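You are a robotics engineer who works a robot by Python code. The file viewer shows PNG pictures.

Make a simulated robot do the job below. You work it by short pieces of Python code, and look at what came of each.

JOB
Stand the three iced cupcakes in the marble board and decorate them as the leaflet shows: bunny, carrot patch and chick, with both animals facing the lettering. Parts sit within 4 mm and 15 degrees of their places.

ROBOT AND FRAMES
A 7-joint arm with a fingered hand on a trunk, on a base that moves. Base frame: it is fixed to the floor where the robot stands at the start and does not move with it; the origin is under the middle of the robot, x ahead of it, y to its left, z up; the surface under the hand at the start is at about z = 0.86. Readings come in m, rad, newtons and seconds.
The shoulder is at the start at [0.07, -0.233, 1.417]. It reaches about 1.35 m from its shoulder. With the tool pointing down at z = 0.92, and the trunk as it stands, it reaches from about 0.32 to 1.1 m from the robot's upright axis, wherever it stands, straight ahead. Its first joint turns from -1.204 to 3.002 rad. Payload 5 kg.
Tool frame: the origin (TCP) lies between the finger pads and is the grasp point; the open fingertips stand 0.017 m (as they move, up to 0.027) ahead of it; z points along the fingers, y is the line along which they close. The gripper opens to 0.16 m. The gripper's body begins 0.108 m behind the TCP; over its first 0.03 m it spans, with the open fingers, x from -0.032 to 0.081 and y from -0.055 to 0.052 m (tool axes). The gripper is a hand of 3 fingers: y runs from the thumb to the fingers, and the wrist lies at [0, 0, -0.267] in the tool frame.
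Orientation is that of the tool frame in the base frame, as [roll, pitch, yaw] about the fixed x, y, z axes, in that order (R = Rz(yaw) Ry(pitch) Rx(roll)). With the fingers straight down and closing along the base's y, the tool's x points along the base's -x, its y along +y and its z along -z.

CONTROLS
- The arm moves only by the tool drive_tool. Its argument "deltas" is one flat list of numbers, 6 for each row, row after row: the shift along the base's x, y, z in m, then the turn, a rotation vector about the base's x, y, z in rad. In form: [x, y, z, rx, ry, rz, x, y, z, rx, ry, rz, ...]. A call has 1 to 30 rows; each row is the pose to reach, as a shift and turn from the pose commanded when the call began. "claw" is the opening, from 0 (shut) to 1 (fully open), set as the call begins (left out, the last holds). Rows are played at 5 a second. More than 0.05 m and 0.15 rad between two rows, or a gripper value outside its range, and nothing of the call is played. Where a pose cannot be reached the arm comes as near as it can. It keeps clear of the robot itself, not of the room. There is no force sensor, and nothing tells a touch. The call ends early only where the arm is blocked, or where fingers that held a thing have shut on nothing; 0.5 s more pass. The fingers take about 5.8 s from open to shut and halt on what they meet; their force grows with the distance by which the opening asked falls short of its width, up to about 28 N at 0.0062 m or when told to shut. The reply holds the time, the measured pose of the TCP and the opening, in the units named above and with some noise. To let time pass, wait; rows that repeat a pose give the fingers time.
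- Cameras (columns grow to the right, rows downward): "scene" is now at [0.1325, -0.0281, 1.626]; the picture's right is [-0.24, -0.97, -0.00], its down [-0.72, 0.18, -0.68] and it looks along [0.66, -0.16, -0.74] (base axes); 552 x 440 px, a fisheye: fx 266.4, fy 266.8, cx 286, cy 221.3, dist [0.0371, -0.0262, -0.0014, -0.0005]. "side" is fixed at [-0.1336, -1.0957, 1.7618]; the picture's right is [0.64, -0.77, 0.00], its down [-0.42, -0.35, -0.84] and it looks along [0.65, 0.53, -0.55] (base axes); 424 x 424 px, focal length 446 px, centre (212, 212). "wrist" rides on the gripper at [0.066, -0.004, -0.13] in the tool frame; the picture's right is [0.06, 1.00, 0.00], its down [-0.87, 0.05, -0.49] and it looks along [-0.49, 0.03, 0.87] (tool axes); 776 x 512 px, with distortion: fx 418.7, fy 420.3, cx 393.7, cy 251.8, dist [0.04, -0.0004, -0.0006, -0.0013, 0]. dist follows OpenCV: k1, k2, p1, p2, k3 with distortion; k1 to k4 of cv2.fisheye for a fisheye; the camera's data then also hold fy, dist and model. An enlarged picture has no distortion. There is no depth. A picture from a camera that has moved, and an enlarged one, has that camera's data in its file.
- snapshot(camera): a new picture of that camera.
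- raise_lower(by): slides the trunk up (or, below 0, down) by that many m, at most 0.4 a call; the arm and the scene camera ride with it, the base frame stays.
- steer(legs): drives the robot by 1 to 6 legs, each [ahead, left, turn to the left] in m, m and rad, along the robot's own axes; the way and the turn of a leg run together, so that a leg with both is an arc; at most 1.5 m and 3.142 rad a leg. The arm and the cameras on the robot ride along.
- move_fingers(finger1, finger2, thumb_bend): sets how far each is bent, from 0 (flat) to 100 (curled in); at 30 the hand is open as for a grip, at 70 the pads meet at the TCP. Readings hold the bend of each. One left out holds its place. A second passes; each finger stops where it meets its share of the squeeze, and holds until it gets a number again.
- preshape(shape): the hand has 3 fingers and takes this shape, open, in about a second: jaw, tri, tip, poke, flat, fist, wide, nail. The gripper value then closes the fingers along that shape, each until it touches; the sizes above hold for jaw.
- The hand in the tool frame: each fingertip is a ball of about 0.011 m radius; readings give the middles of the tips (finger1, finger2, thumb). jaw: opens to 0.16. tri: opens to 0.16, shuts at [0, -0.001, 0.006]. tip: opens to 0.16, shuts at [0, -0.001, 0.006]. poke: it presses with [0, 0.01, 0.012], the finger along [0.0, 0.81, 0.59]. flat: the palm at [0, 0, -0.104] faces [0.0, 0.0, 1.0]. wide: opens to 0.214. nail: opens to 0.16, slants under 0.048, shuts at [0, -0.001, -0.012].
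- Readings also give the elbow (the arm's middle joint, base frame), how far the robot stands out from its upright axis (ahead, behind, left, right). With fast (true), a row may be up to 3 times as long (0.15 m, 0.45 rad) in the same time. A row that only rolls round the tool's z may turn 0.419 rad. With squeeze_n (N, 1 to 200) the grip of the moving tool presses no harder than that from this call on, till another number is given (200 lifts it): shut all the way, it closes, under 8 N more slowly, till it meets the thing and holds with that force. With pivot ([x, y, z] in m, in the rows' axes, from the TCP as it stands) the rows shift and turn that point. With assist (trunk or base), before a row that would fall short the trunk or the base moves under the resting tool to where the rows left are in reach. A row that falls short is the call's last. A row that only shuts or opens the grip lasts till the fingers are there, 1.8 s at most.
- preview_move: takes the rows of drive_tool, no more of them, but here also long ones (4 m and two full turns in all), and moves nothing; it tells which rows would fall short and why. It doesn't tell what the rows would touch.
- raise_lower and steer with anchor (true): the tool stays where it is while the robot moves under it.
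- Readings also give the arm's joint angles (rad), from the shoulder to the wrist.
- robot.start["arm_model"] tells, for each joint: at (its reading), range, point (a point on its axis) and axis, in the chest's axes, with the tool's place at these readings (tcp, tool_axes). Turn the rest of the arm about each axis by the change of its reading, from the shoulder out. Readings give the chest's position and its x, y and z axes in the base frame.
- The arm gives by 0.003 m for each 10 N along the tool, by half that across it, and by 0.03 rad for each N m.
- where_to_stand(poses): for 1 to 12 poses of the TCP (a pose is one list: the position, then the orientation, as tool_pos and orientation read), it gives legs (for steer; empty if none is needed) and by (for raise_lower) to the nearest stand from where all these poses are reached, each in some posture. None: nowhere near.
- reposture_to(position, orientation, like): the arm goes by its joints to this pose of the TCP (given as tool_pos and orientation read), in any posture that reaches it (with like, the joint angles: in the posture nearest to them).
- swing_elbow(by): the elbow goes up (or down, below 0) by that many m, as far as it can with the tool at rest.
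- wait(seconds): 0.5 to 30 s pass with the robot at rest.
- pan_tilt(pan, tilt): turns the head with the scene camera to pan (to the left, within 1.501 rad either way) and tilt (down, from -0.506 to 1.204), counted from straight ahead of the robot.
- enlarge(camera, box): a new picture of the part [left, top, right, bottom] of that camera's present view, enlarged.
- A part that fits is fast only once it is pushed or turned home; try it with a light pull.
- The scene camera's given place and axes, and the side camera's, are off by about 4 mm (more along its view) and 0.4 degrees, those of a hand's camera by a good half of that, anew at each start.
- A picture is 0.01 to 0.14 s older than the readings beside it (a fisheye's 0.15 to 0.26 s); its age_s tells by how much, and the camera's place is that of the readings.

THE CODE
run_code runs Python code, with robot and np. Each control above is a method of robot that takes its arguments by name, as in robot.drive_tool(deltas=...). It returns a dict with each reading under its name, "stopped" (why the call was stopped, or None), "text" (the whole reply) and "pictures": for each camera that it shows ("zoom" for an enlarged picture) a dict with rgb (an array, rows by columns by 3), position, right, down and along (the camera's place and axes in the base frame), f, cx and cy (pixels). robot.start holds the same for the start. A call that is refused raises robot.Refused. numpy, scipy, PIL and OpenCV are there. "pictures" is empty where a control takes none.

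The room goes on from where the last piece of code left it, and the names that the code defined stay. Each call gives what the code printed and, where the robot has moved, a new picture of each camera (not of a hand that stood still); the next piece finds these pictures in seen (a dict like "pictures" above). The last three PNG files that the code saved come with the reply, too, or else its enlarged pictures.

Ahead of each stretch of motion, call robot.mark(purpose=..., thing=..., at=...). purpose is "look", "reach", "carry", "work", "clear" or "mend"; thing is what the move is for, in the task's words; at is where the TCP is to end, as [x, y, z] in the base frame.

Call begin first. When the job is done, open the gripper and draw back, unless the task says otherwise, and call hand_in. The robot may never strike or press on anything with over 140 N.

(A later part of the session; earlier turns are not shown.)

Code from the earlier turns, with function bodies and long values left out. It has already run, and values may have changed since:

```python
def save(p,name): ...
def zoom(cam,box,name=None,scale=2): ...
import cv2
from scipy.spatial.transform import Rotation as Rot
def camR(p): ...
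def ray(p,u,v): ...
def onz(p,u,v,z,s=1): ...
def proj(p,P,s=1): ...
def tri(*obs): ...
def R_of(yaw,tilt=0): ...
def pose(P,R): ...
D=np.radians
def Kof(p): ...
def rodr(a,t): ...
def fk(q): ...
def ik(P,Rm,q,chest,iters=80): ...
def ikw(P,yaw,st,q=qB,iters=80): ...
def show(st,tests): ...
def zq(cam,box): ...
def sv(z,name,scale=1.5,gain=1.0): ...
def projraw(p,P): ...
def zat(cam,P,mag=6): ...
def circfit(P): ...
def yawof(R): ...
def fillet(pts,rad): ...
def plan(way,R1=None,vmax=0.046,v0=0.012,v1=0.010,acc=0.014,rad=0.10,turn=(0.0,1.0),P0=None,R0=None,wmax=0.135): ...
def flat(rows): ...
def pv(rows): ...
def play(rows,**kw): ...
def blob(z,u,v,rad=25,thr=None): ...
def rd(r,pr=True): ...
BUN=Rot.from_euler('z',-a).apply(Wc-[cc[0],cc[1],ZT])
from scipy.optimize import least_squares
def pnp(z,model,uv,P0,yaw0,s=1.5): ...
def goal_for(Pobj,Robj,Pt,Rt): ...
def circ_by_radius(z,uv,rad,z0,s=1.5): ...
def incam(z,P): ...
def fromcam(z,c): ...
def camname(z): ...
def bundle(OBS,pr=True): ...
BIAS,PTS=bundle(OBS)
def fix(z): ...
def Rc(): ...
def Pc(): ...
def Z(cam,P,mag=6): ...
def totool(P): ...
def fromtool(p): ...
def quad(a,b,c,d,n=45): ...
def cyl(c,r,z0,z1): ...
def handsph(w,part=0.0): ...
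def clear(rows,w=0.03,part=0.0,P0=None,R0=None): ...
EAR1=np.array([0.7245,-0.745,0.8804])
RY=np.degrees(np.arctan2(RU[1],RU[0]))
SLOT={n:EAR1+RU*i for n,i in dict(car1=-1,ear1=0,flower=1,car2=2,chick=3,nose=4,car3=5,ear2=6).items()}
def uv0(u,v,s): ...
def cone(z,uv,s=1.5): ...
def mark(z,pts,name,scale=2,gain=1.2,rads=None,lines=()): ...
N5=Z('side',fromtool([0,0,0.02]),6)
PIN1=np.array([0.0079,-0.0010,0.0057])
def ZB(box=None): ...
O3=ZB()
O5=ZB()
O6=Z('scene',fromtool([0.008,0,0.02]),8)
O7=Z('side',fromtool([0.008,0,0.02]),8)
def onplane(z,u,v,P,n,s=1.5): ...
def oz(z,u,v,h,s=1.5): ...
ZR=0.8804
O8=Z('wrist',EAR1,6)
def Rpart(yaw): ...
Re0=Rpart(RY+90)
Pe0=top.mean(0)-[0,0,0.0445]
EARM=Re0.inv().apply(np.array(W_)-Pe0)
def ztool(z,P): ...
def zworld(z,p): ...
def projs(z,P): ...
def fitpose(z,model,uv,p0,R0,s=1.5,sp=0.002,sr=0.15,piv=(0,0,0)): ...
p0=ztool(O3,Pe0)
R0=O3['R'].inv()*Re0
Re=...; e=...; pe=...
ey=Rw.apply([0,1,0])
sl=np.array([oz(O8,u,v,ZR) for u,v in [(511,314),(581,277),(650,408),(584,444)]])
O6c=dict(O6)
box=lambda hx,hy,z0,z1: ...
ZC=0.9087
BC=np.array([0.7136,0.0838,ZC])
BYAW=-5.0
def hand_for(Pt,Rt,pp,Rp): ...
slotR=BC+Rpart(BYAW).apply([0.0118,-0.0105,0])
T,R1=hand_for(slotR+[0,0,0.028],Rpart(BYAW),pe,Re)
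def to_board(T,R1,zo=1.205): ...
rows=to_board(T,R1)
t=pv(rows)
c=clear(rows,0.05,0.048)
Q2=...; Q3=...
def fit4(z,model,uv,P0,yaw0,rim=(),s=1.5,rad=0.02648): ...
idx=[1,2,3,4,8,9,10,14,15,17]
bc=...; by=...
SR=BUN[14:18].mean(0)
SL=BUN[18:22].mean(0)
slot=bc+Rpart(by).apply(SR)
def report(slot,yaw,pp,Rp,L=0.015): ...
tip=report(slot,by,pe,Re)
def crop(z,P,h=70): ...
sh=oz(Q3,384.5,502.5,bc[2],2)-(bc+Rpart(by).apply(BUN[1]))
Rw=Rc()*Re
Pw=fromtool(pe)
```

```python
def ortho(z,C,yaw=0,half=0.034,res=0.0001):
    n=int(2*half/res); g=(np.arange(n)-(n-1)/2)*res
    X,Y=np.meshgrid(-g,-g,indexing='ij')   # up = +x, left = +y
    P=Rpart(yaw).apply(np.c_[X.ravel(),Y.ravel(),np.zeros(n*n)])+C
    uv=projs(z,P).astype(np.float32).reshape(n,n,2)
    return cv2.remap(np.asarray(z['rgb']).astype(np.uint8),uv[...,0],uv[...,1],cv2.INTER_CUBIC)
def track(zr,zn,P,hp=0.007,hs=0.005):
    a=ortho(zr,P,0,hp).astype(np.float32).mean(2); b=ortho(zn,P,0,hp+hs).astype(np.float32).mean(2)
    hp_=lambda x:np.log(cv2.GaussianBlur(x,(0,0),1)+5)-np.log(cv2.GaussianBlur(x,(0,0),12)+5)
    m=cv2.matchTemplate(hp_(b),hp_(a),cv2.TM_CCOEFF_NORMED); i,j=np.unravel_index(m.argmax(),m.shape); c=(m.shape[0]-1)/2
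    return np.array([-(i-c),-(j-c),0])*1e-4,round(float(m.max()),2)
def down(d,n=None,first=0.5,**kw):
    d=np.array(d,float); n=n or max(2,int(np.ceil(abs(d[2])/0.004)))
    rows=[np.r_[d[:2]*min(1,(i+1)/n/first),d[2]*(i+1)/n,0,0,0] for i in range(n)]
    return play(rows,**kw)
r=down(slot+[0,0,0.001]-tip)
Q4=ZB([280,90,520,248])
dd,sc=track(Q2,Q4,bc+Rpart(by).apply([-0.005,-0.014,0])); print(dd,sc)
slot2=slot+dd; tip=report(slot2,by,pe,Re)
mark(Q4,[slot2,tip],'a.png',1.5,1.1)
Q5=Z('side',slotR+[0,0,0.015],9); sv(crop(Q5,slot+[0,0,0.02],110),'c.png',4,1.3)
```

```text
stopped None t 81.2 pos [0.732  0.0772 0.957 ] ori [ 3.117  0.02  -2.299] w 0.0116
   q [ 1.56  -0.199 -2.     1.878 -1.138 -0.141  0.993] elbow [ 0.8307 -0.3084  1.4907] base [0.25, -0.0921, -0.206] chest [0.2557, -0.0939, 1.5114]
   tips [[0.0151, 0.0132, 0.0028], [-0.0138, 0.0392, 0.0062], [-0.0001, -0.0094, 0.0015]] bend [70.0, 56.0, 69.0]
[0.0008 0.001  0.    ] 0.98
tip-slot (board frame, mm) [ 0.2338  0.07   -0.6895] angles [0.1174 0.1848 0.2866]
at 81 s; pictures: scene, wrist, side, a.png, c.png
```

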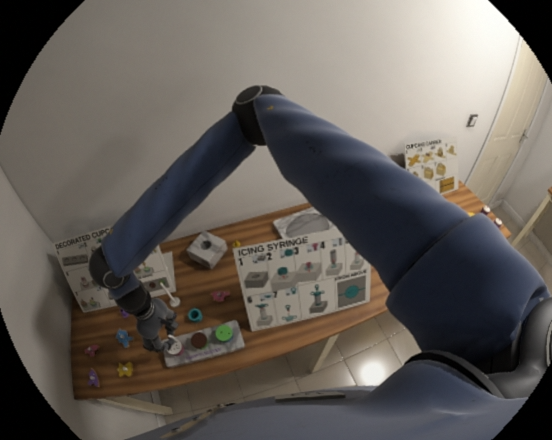

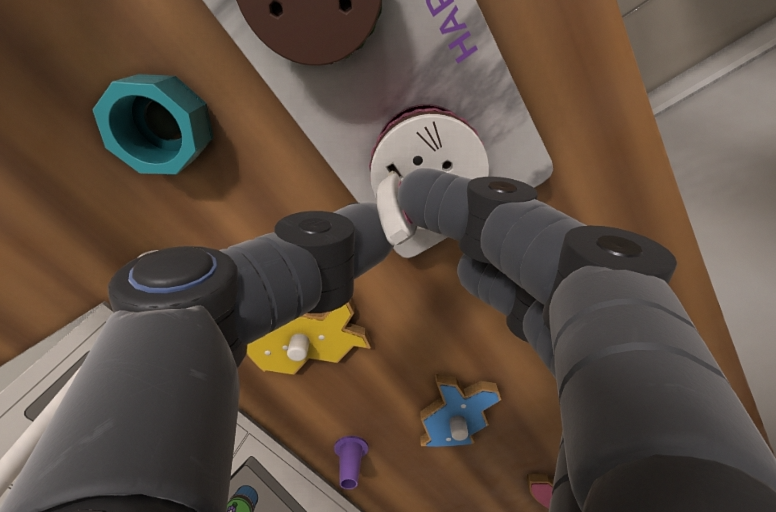

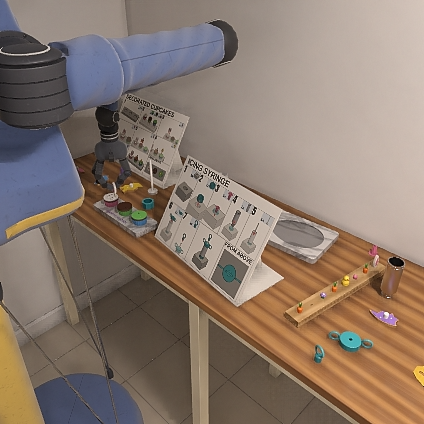

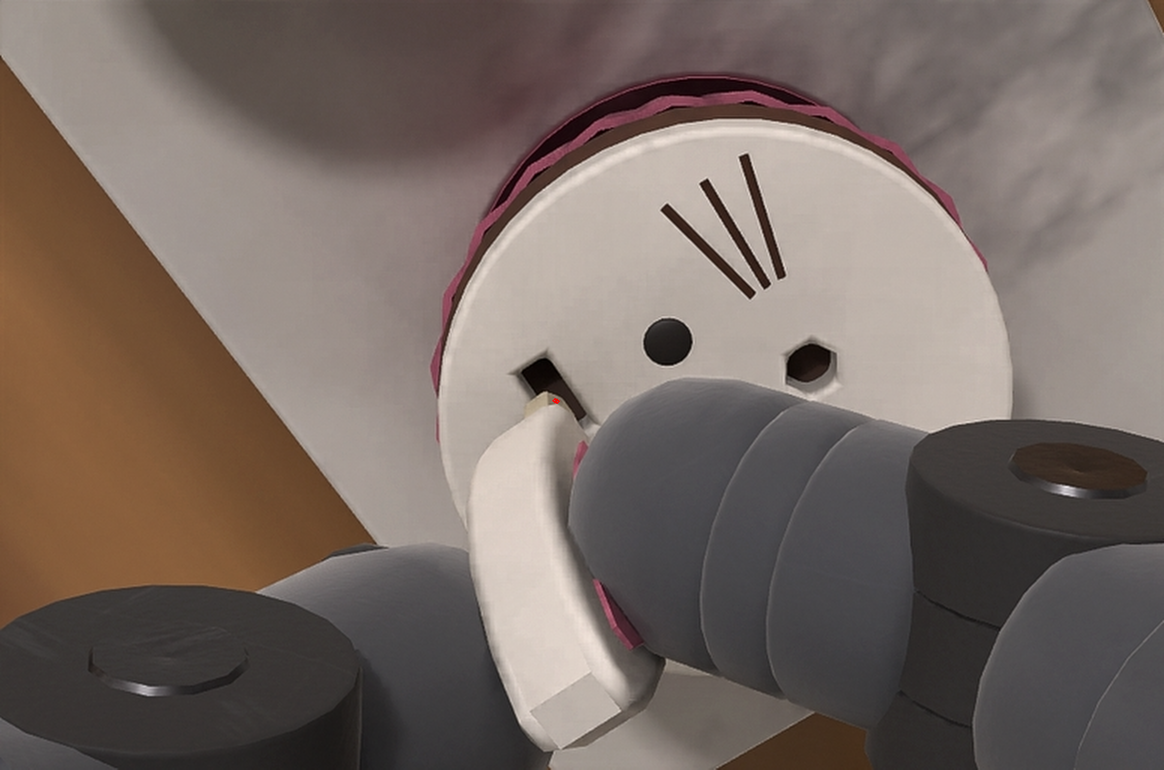

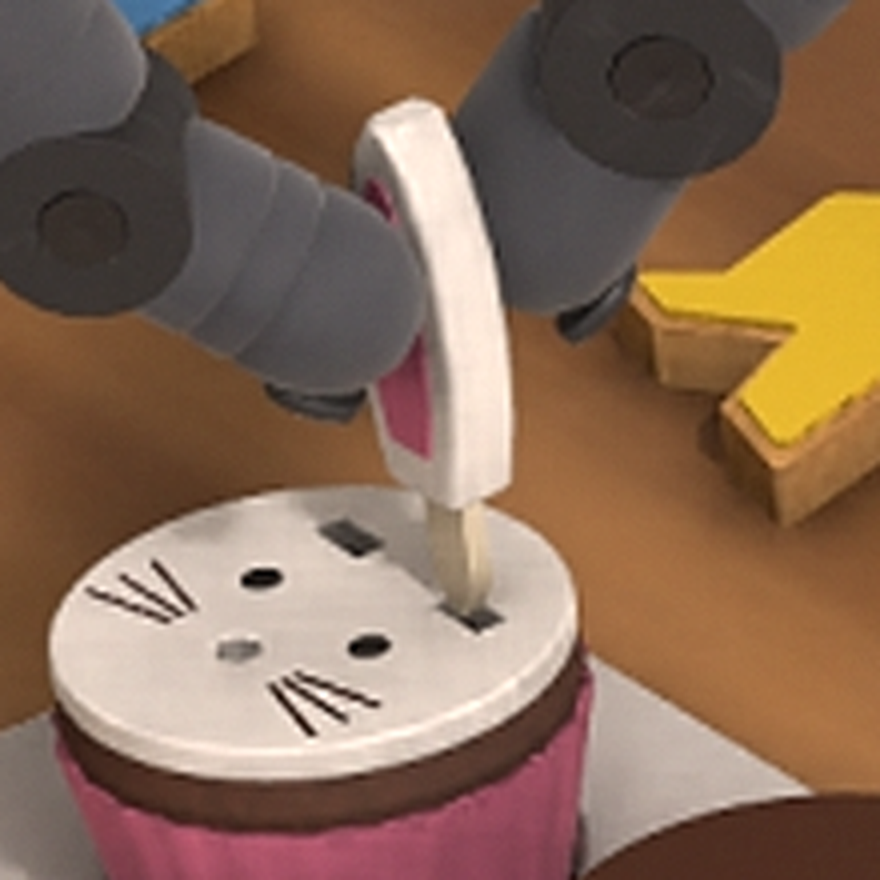

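```python
robot.mark(purpose='work',thing='bunny ear',at=list(map(float,Pc()-[0,0,0.017])))
r=down([0,0,-0.0168],n=6)
Q6=ZB(); sv(Q6,'a.png',1.5,1.1)
Q7=Z('side',slotR+[0,0,0.015],9); sv(crop(Q7,slot+[0,0,0.02],110),'c.png',4,1.3)
Q8=ZB([280,90,520,248]); dd,sc=track(Q2,Q8,bc+Rpart(by).apply([-0.005,-0.016,0]),0.006); print(dd,sc); report(slot+dd,by,pe,Re,0)
```

```text
stopped None t 82.8 pos [0.7326 0.077  0.9428] ori [ 3.116  0.02  -2.301] w 0.0111
   q [ 1.539 -0.201 -2.016  1.861 -1.127 -0.157  0.979] elbow [ 0.8317 -0.3066  1.4781] base [0.25, -0.0921, -0.206] chest [0.2555, -0.0942, 1.5115]
   tips [[0.0152, 0.0127, 0.0032], [-0.0138, 0.0392, 0.0062], [-0.0001, -0.0094, 0.0015]] bend [70.0, 56.0, 70.0]
[0.0016 0.0011 0.    ] 0.9
tip-slot (board frame, mm) [-0.0519 -0.1184 -0.8819] angles [0.1402 0.2126 0.2023]
at 83 s; pictures: scene, wrist, side, a.png, c.png
```

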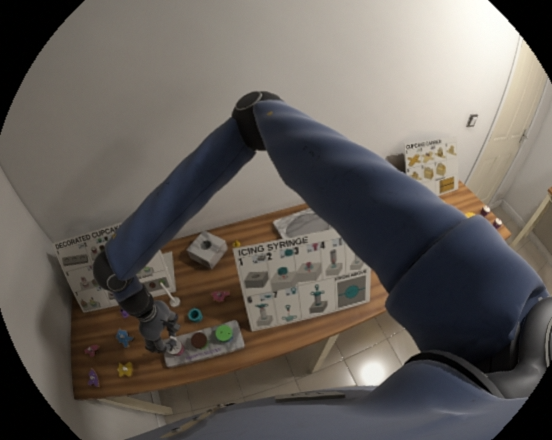

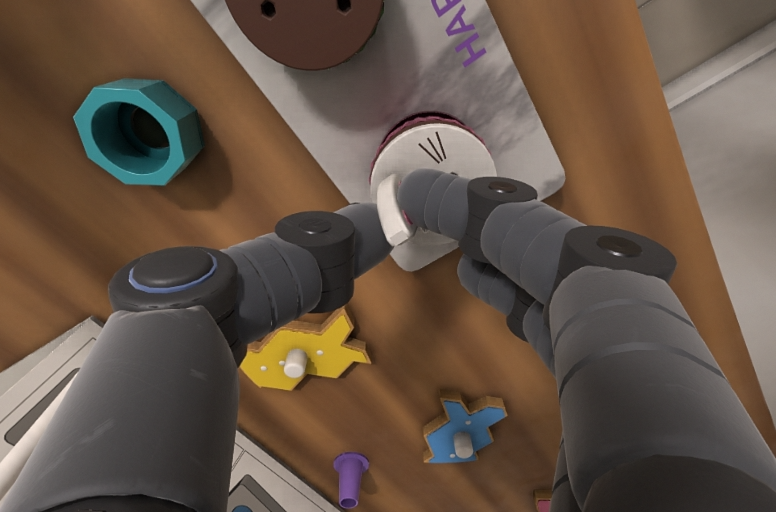

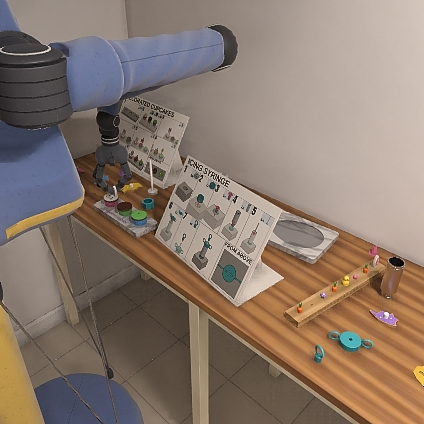

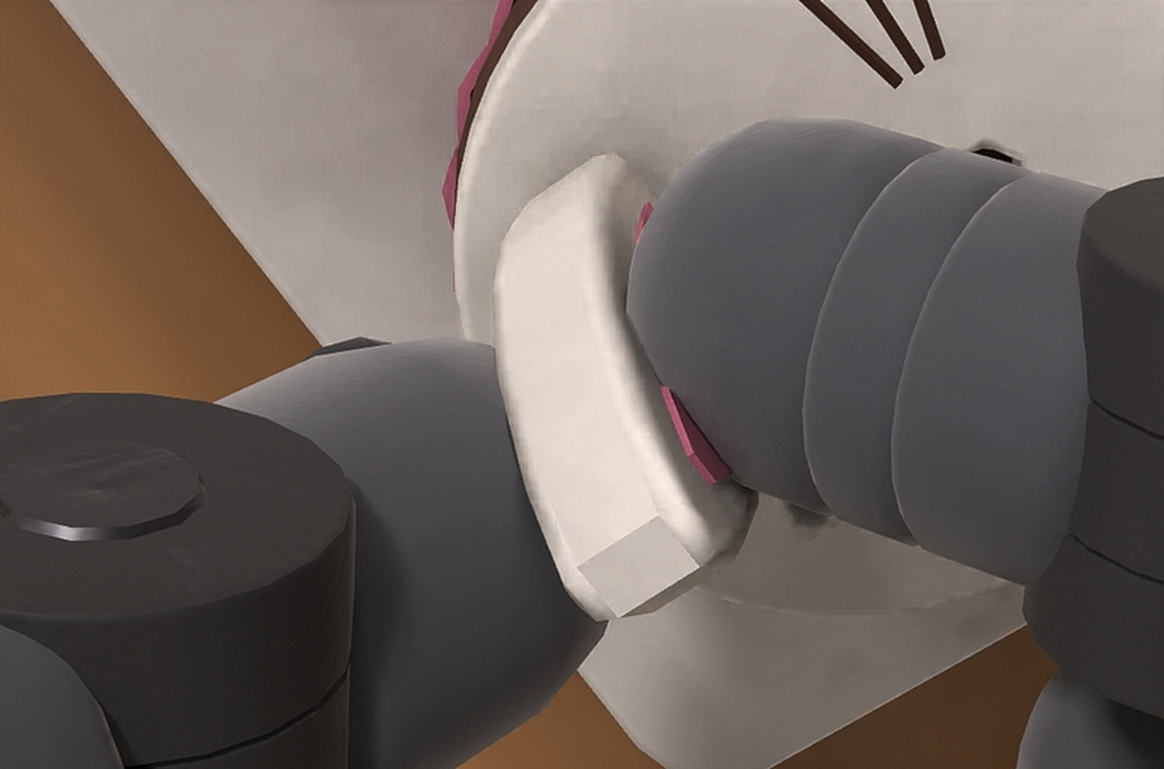

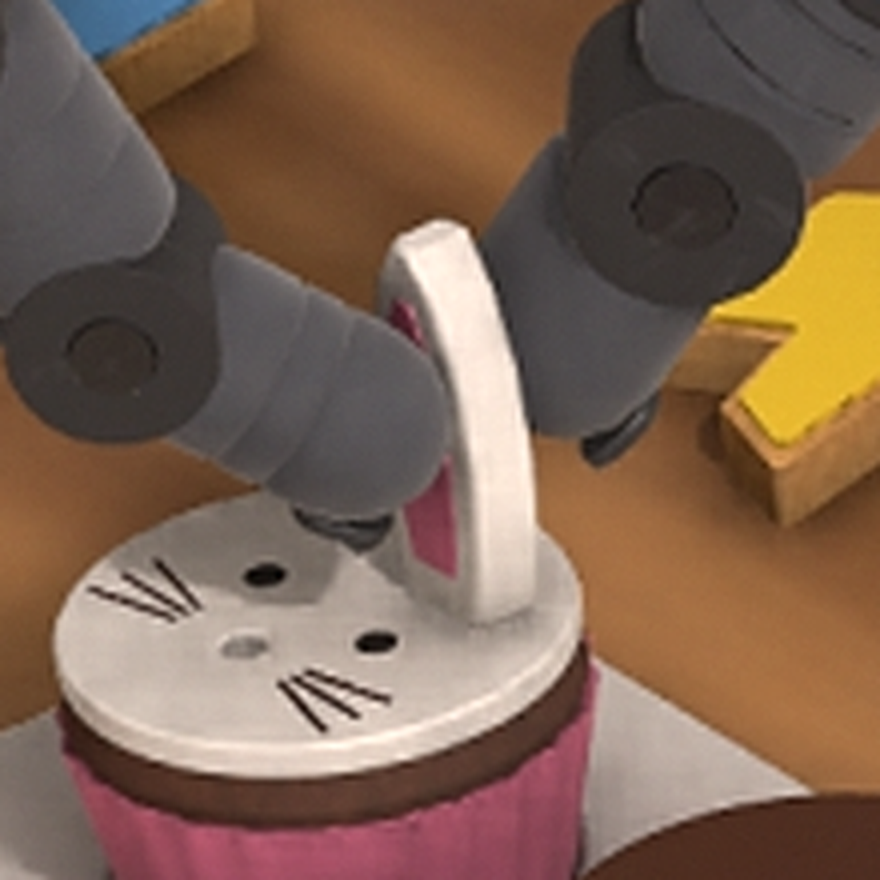

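```python
r=play([[0,0,-0.0015,0,0,0],[0,0,-0.002,0,0,0],[0,0,-0.002,0,0,0],[0,0,0.0005,0,0,0],[0,0,0.003,0,0,0]])
Q9=ZB(); sv(Q9,'a.png',1.5,1.1)
Q10=Z('side',slotR+[0,0,0.015],9); sv(crop(Q10,slot+[0,0,0.02],110),'c.png',4,1.3)
```

```text
stopped None t 84.0 pos [0.7317 0.0759 0.9429] ori [ 3.116  0.02  -2.299] w 0.0112
   q [ 1.541 -0.201 -2.014  1.864 -1.129 -0.157  0.981] elbow [ 0.8288 -0.306   1.4814] base [0.25, -0.0921, -0.206] chest [0.2557, -0.094, 1.5114]
   tips [[0.0152, 0.0127, 0.0032], [-0.0138, 0.0392, 0.0062], [-0.0001, -0.0094, 0.0015]] bend [70.0, 56.0, 69.0]
at 84 s; pictures: scene, wrist, side, a.png, c.png
```

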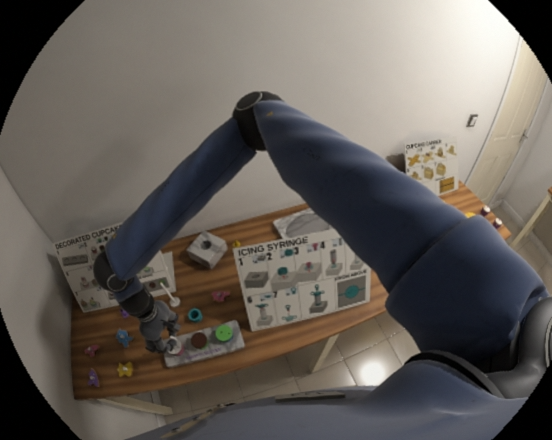

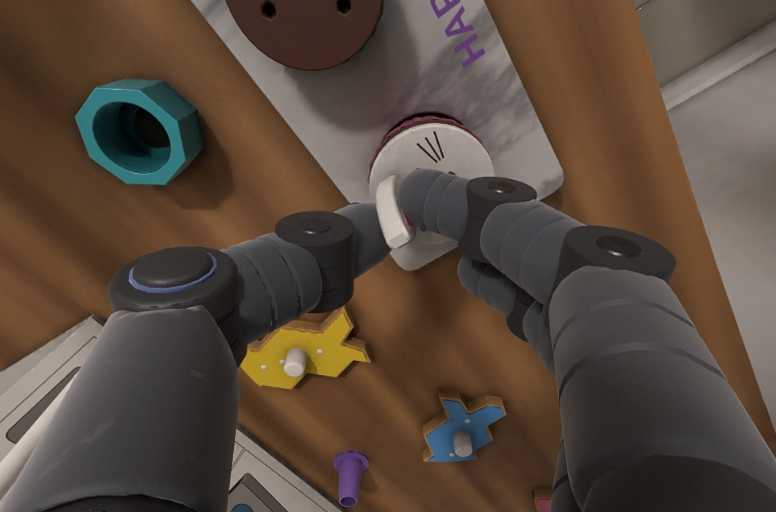

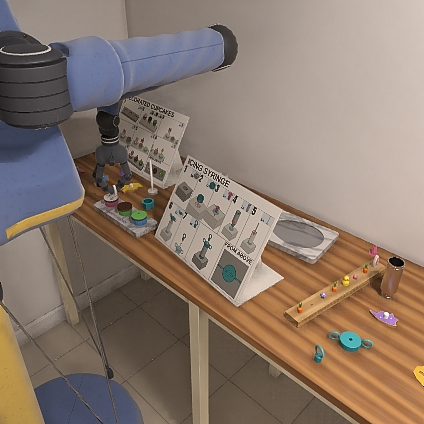

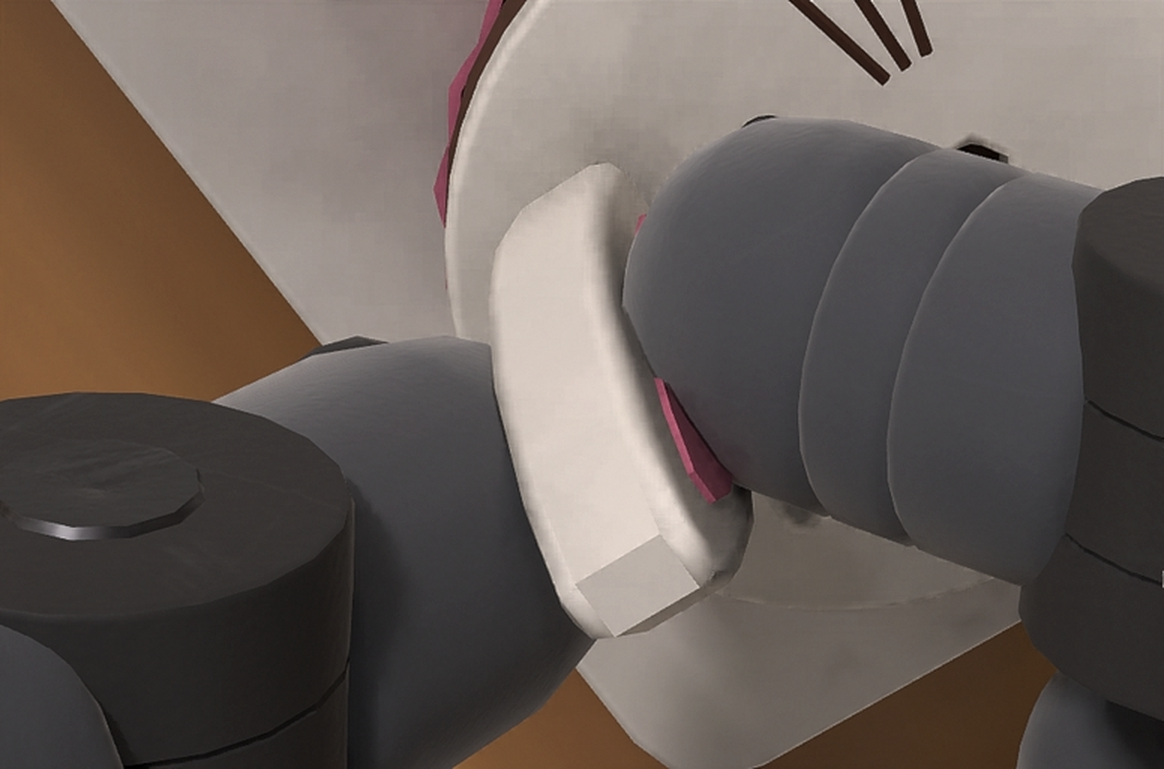

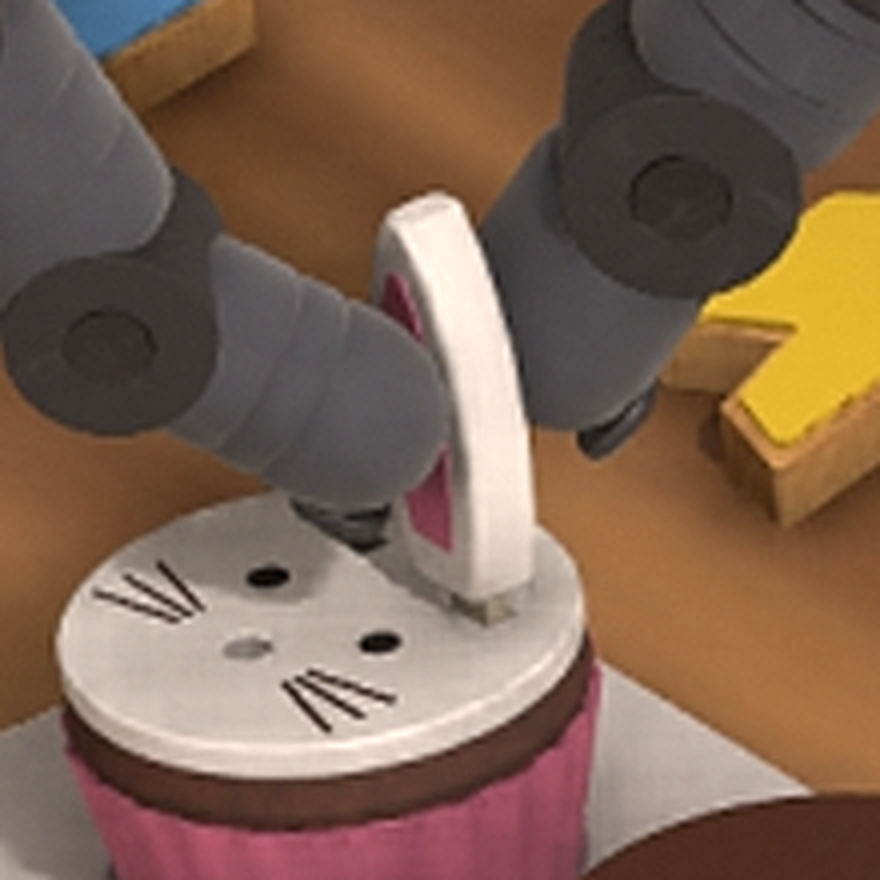

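```python
def hgt(z,u,v,s,XY):
    o,d=ray(z,*uv0(u,v,s)); t=np.dot(np.array(XY[:2])-o[:2],d[:2])/np.dot(d[:2],d[:2]); return o+d*t
for z,eye,topuv in ((Q5,(369,645),(410,108)),(Q7,(376,641),(432,229)),(Q10,(379,642),(424,203))):
    c=crop(z,slot+[0,0,0.02],110); s_=slot+oz(c,*eye,bc[2],4)-(bc+Rpart(by).apply(BUN[1])); print((hgt(c,*topuv,4,s_)-s_)*1000)
sv(crop(Q7,slot+[0,0,0.003],35),'a.png',12,1.2)
c=crop(N5,EAR1+[0,0,0.003],42); sv(c,'b.png',10,1.0)
print('rack ear top',(hgt(N5,500,603,2.5,EAR1)-EAR1)*1000)
```

```text
[ 0.6297 -0.4627 58.4336]
[ 0.5096 -0.3748 44.0251]
[-0.0812  0.0597 47.251 ]
rack ear top [ 0.0303 -0.0738 44.3927]
at 84 s; pictures: a.png, b.png
```

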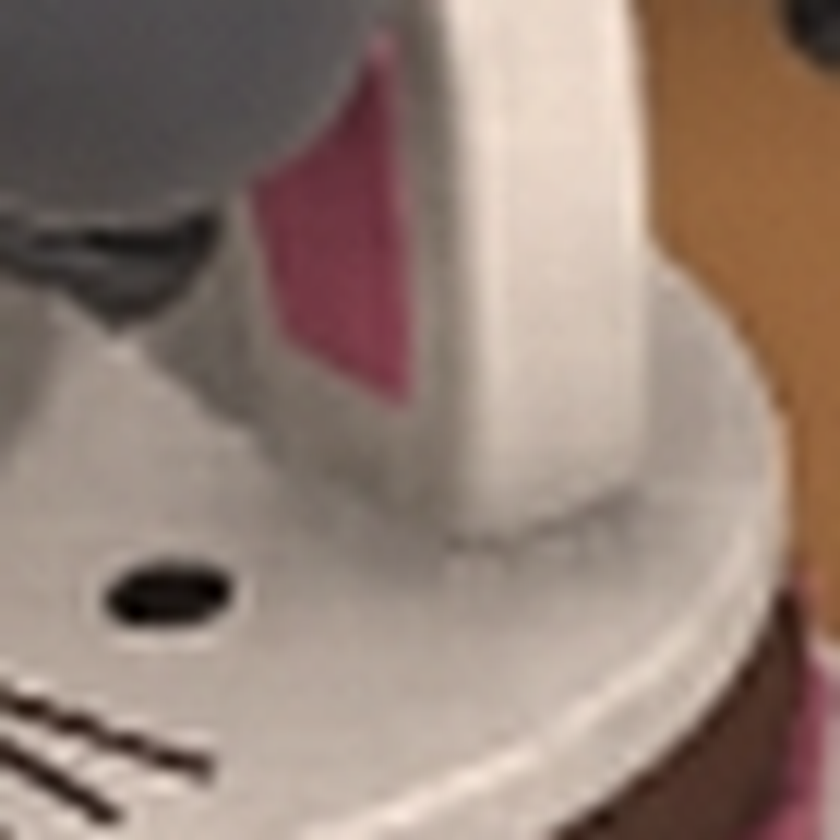

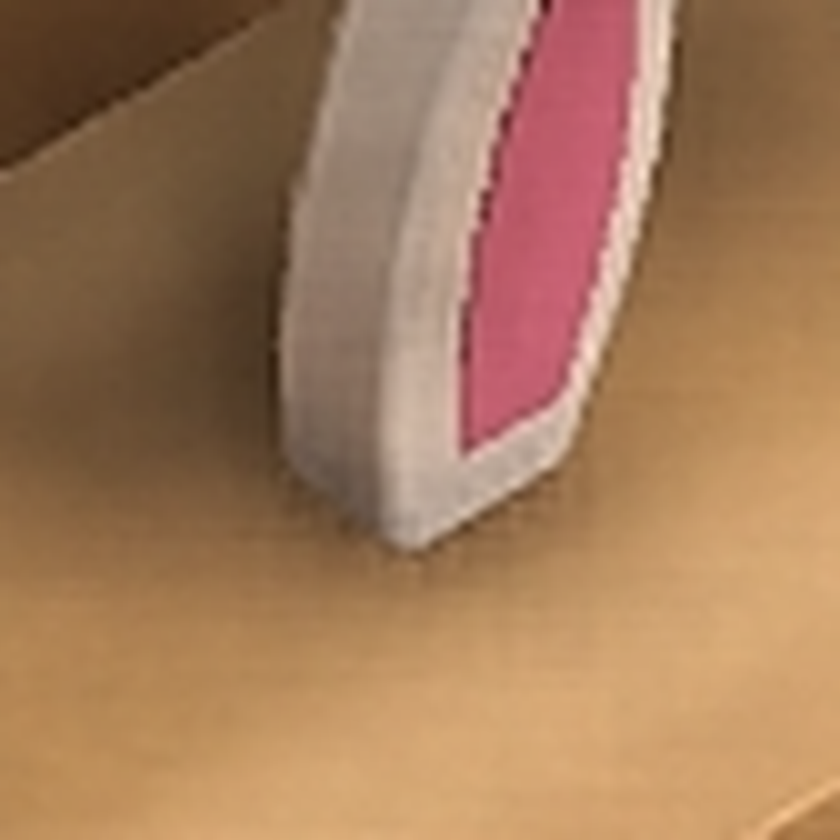

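```python
zs=[0.005,0.010,0.0135,0.0135,0.010,0.006,0.002,-0.002,-0.005,-0.0075,-0.0075]
r=play([[0,0,z,0,0,0] for z in zs],squeeze_n=16)
Q11=Z('side',slotR+[0,0,0.015],9); sv(crop(Q11,slot+[0,0,0.02],110),'a.png',4,1.3); Q12=ZB()
r=play([[0,0,0.003,0,0,0],[0,0,0.0058,0,0,0]])
Q13=Z('side',slotR+[0,0,0.015],9); sv(crop(Q13,slot+[0,0,0.02],110),'b.png',4,1.3); Q14=ZB(); sv(Q14,'c.png',1.5,1.1)
```

```text
stopped None t 86.3 pos [0.7321 0.0784 0.9391] ori [ 3.117  0.018 -2.299] w 0.0108
   q [ 1.538 -0.206 -2.023  1.855 -1.121 -0.157  0.977] elbow [ 0.8292 -0.3041  1.4812] base [0.25, -0.0921, -0.206] chest [0.2555, -0.0944, 1.5112]
   tips [[0.0152, 0.0127, 0.0032], [-0.0138, 0.0392, 0.0062], [-0.0001, -0.0094, 0.0015]] bend [70.0, 56.0, 69.0]
stopped None t 87.0 pos [0.7304 0.0766 0.9419] ori [ 3.117  0.018 -2.298] w 0.0112
   q [ 1.543 -0.204 -2.019  1.862 -1.124 -0.155  0.983] elbow [ 0.8301 -0.3024  1.4788] base [0.25, -0.0921, -0.206] chest [0.2567, -0.0949, 1.5108]
   tips [[0.0152, 0.0127, 0.0032], [-0.0138, 0.0392, 0.0062], [-0.0001, -0.0094, 0.0015]] bend [70.0, 56.0, 69.0]
at 87 s; pictures: scene, wrist, side, a.png, b.png, c.png
```

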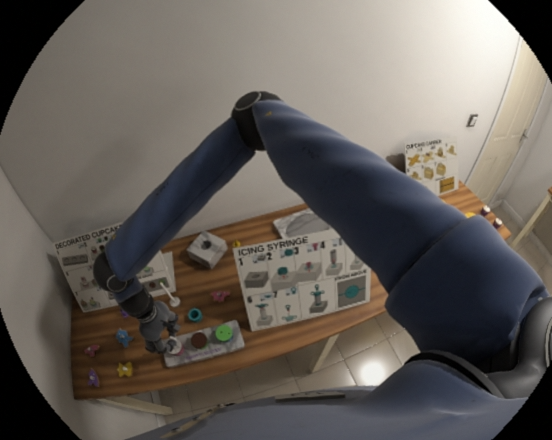

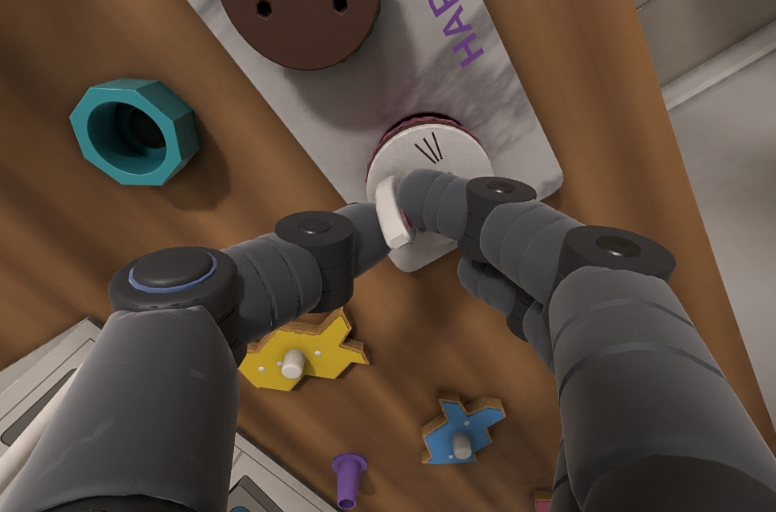

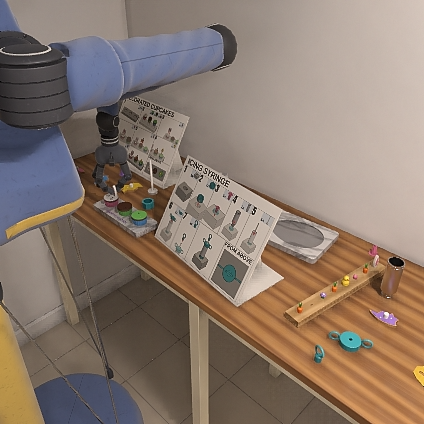

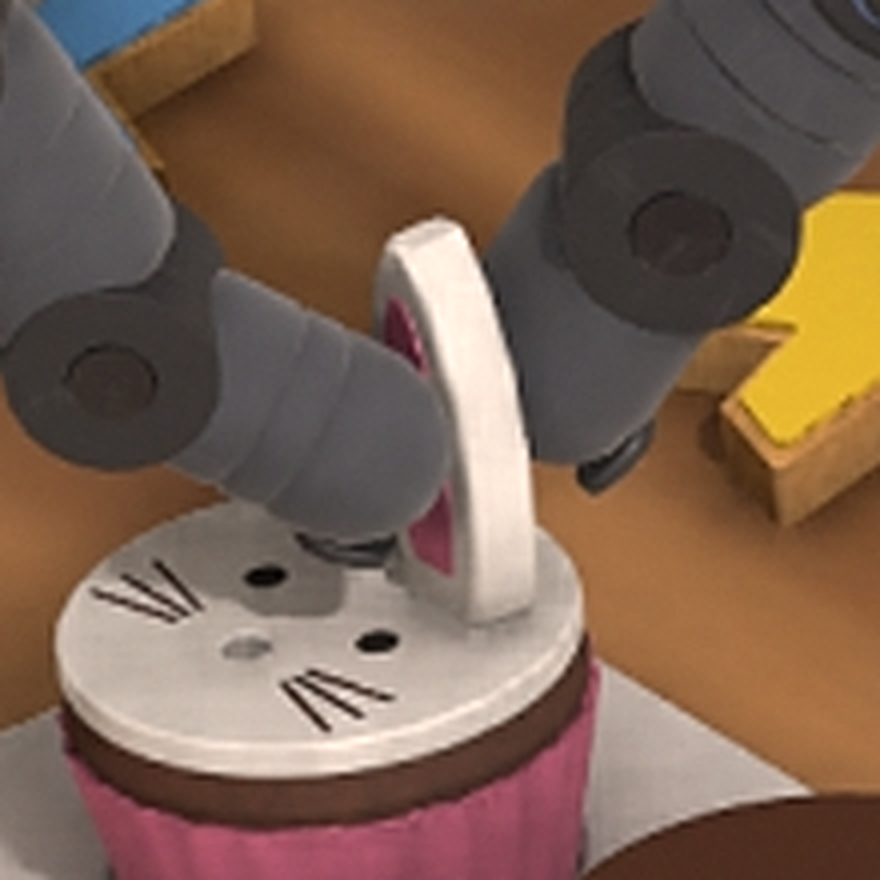

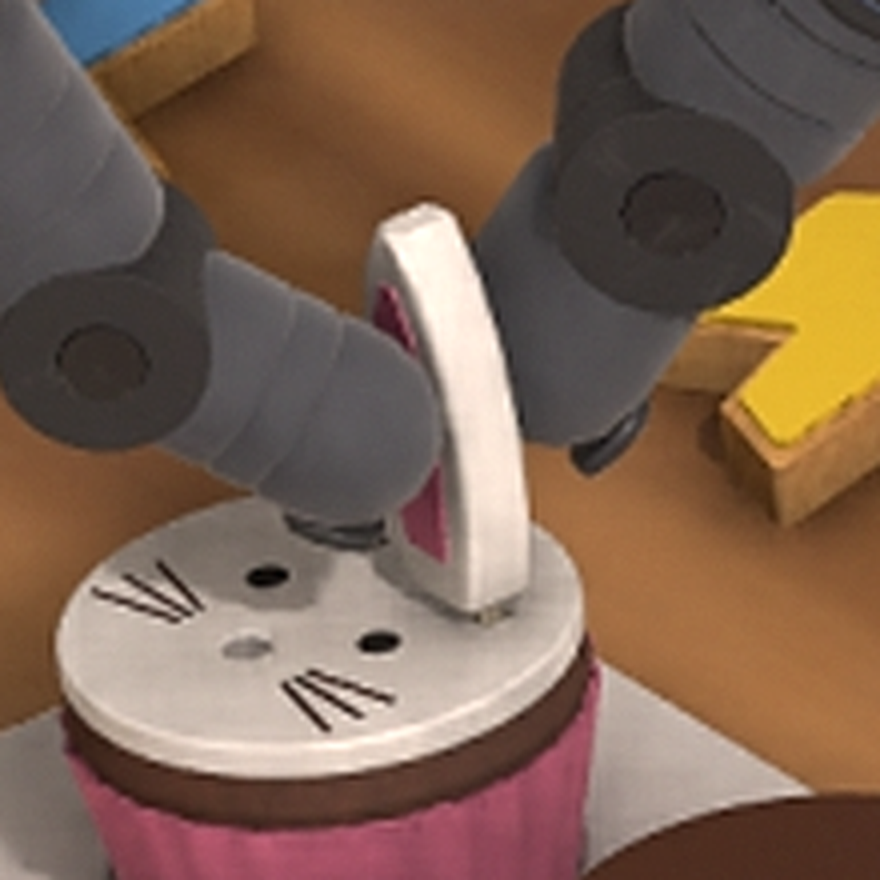

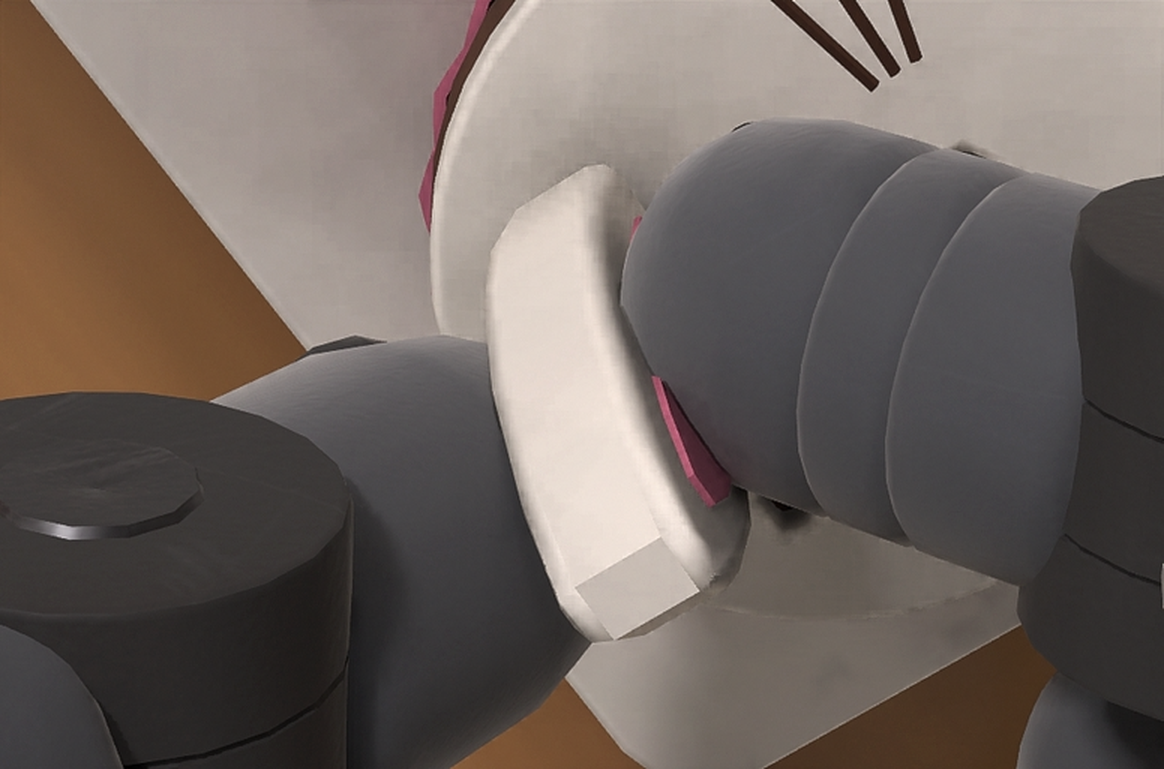

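```python
r=play([[0,0,-0.0015,0,0,0],[0,0,-0.003,0,0,0]],squeeze_n=8)
robot.mark(purpose='clear',thing='bunny ear',at=list(map(float,Pc()+[0,0,0.08])))
r=rd(robot.move_fingers(finger1=65,thumb_bend=65)); print(r['fingertips'],r['bend'])
Q15=Z('side',slotR+[0,0,0.015],9); sv(crop(Q15,slot+[0,0,0.02],110),'b.png',4,1.3); Q16=ZB(); sv(Q16,'c.png',1.5,1.1)
for nm,a,b in (('f2 dist',(760,628),(321,522)),('f2 mid',(862,544),(363,372)),('th dist',(452,483),(291,168))):
    X,e=tri((O6,*a,2),(O7,*b,2)); print(nm,ztool(O6,X),e)
for nm,z,uv,x,s in (('f1 dist closed',Q3,(228,240),0.027,2),('f1 mid closed',Q3,(111,80),0.028,2),('th dist closed',Q3,(518,163),0.013,2),('th mid closed',Q3,(646,18),0.014,2)):
    print(nm,ztool(z,onplane(z,*uv,zworld(z,[x,0,0]),z['R'].apply([1,0,0]),s)))
R1=R_of(D(180+RY-34)); T=SLOT['ear2']+[0,0,0.025]-R1.apply(PIN1)
print('barrel in tool',R1.inv().apply(PTS['barrel']-T),'carrot3',R1.inv().apply(SLOT['car3']-T))
```

```text
stopped None t 87.6 pos [0.7306 0.0768 0.939 ] ori [ 3.117  0.018 -2.299] w 0.0112
   q [ 1.539 -0.204 -2.021  1.861 -1.122 -0.157  0.981] elbow [ 0.8309 -0.3026  1.4788] base [0.25, -0.0921, -0.206] chest [0.2567, -0.095, 1.5108]
   tips [[0.0152, 0.0127, 0.0032], [-0.0138, 0.0392, 0.0062], [-0.0001, -0.0094, 0.0015]] bend [70.0, 56.0, 69.0]
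stopped None t 88.9 pos [0.7305 0.0767 0.9388] ori [ 3.117  0.018 -2.298] w 0.0284
   q [ 1.539 -0.204 -2.021  1.861 -1.122 -0.159  0.981] elbow [ 0.8309 -0.3026  1.4788] base [0.25, -0.0921, -0.206] chest [0.2567, -0.095, 1.5109]
[[0.0147, 0.0183, 0.0045], [-0.0138, 0.0392, 0.0062], [-0.0003, -0.0222, 0.0037]] [66.0, 56.0, 65.0]
f2 dist [-0.027   0.0535 -0.0109] [0. 0.]
f2 mid [-0.028   0.0632 -0.0519] [0.0002 0.0002]
th dist [-0.013  -0.0244 -0.0161] [0.0002 0.0002]
f1 dist closed [ 0.027   0.0323 -0.0106]
f1 mid closed [ 0.028   0.0508 -0.0481]
th dist closed [ 0.013  -0.0242 -0.0172]
th mid closed [ 0.014  -0.0517 -0.0492]
barrel in tool [ 0.0133  0.1007 -0.0723] carrot3 [-0.0301  0.0247  0.0307]
at 89 s; pictures: scene, wrist, side, b.png, c.png
```

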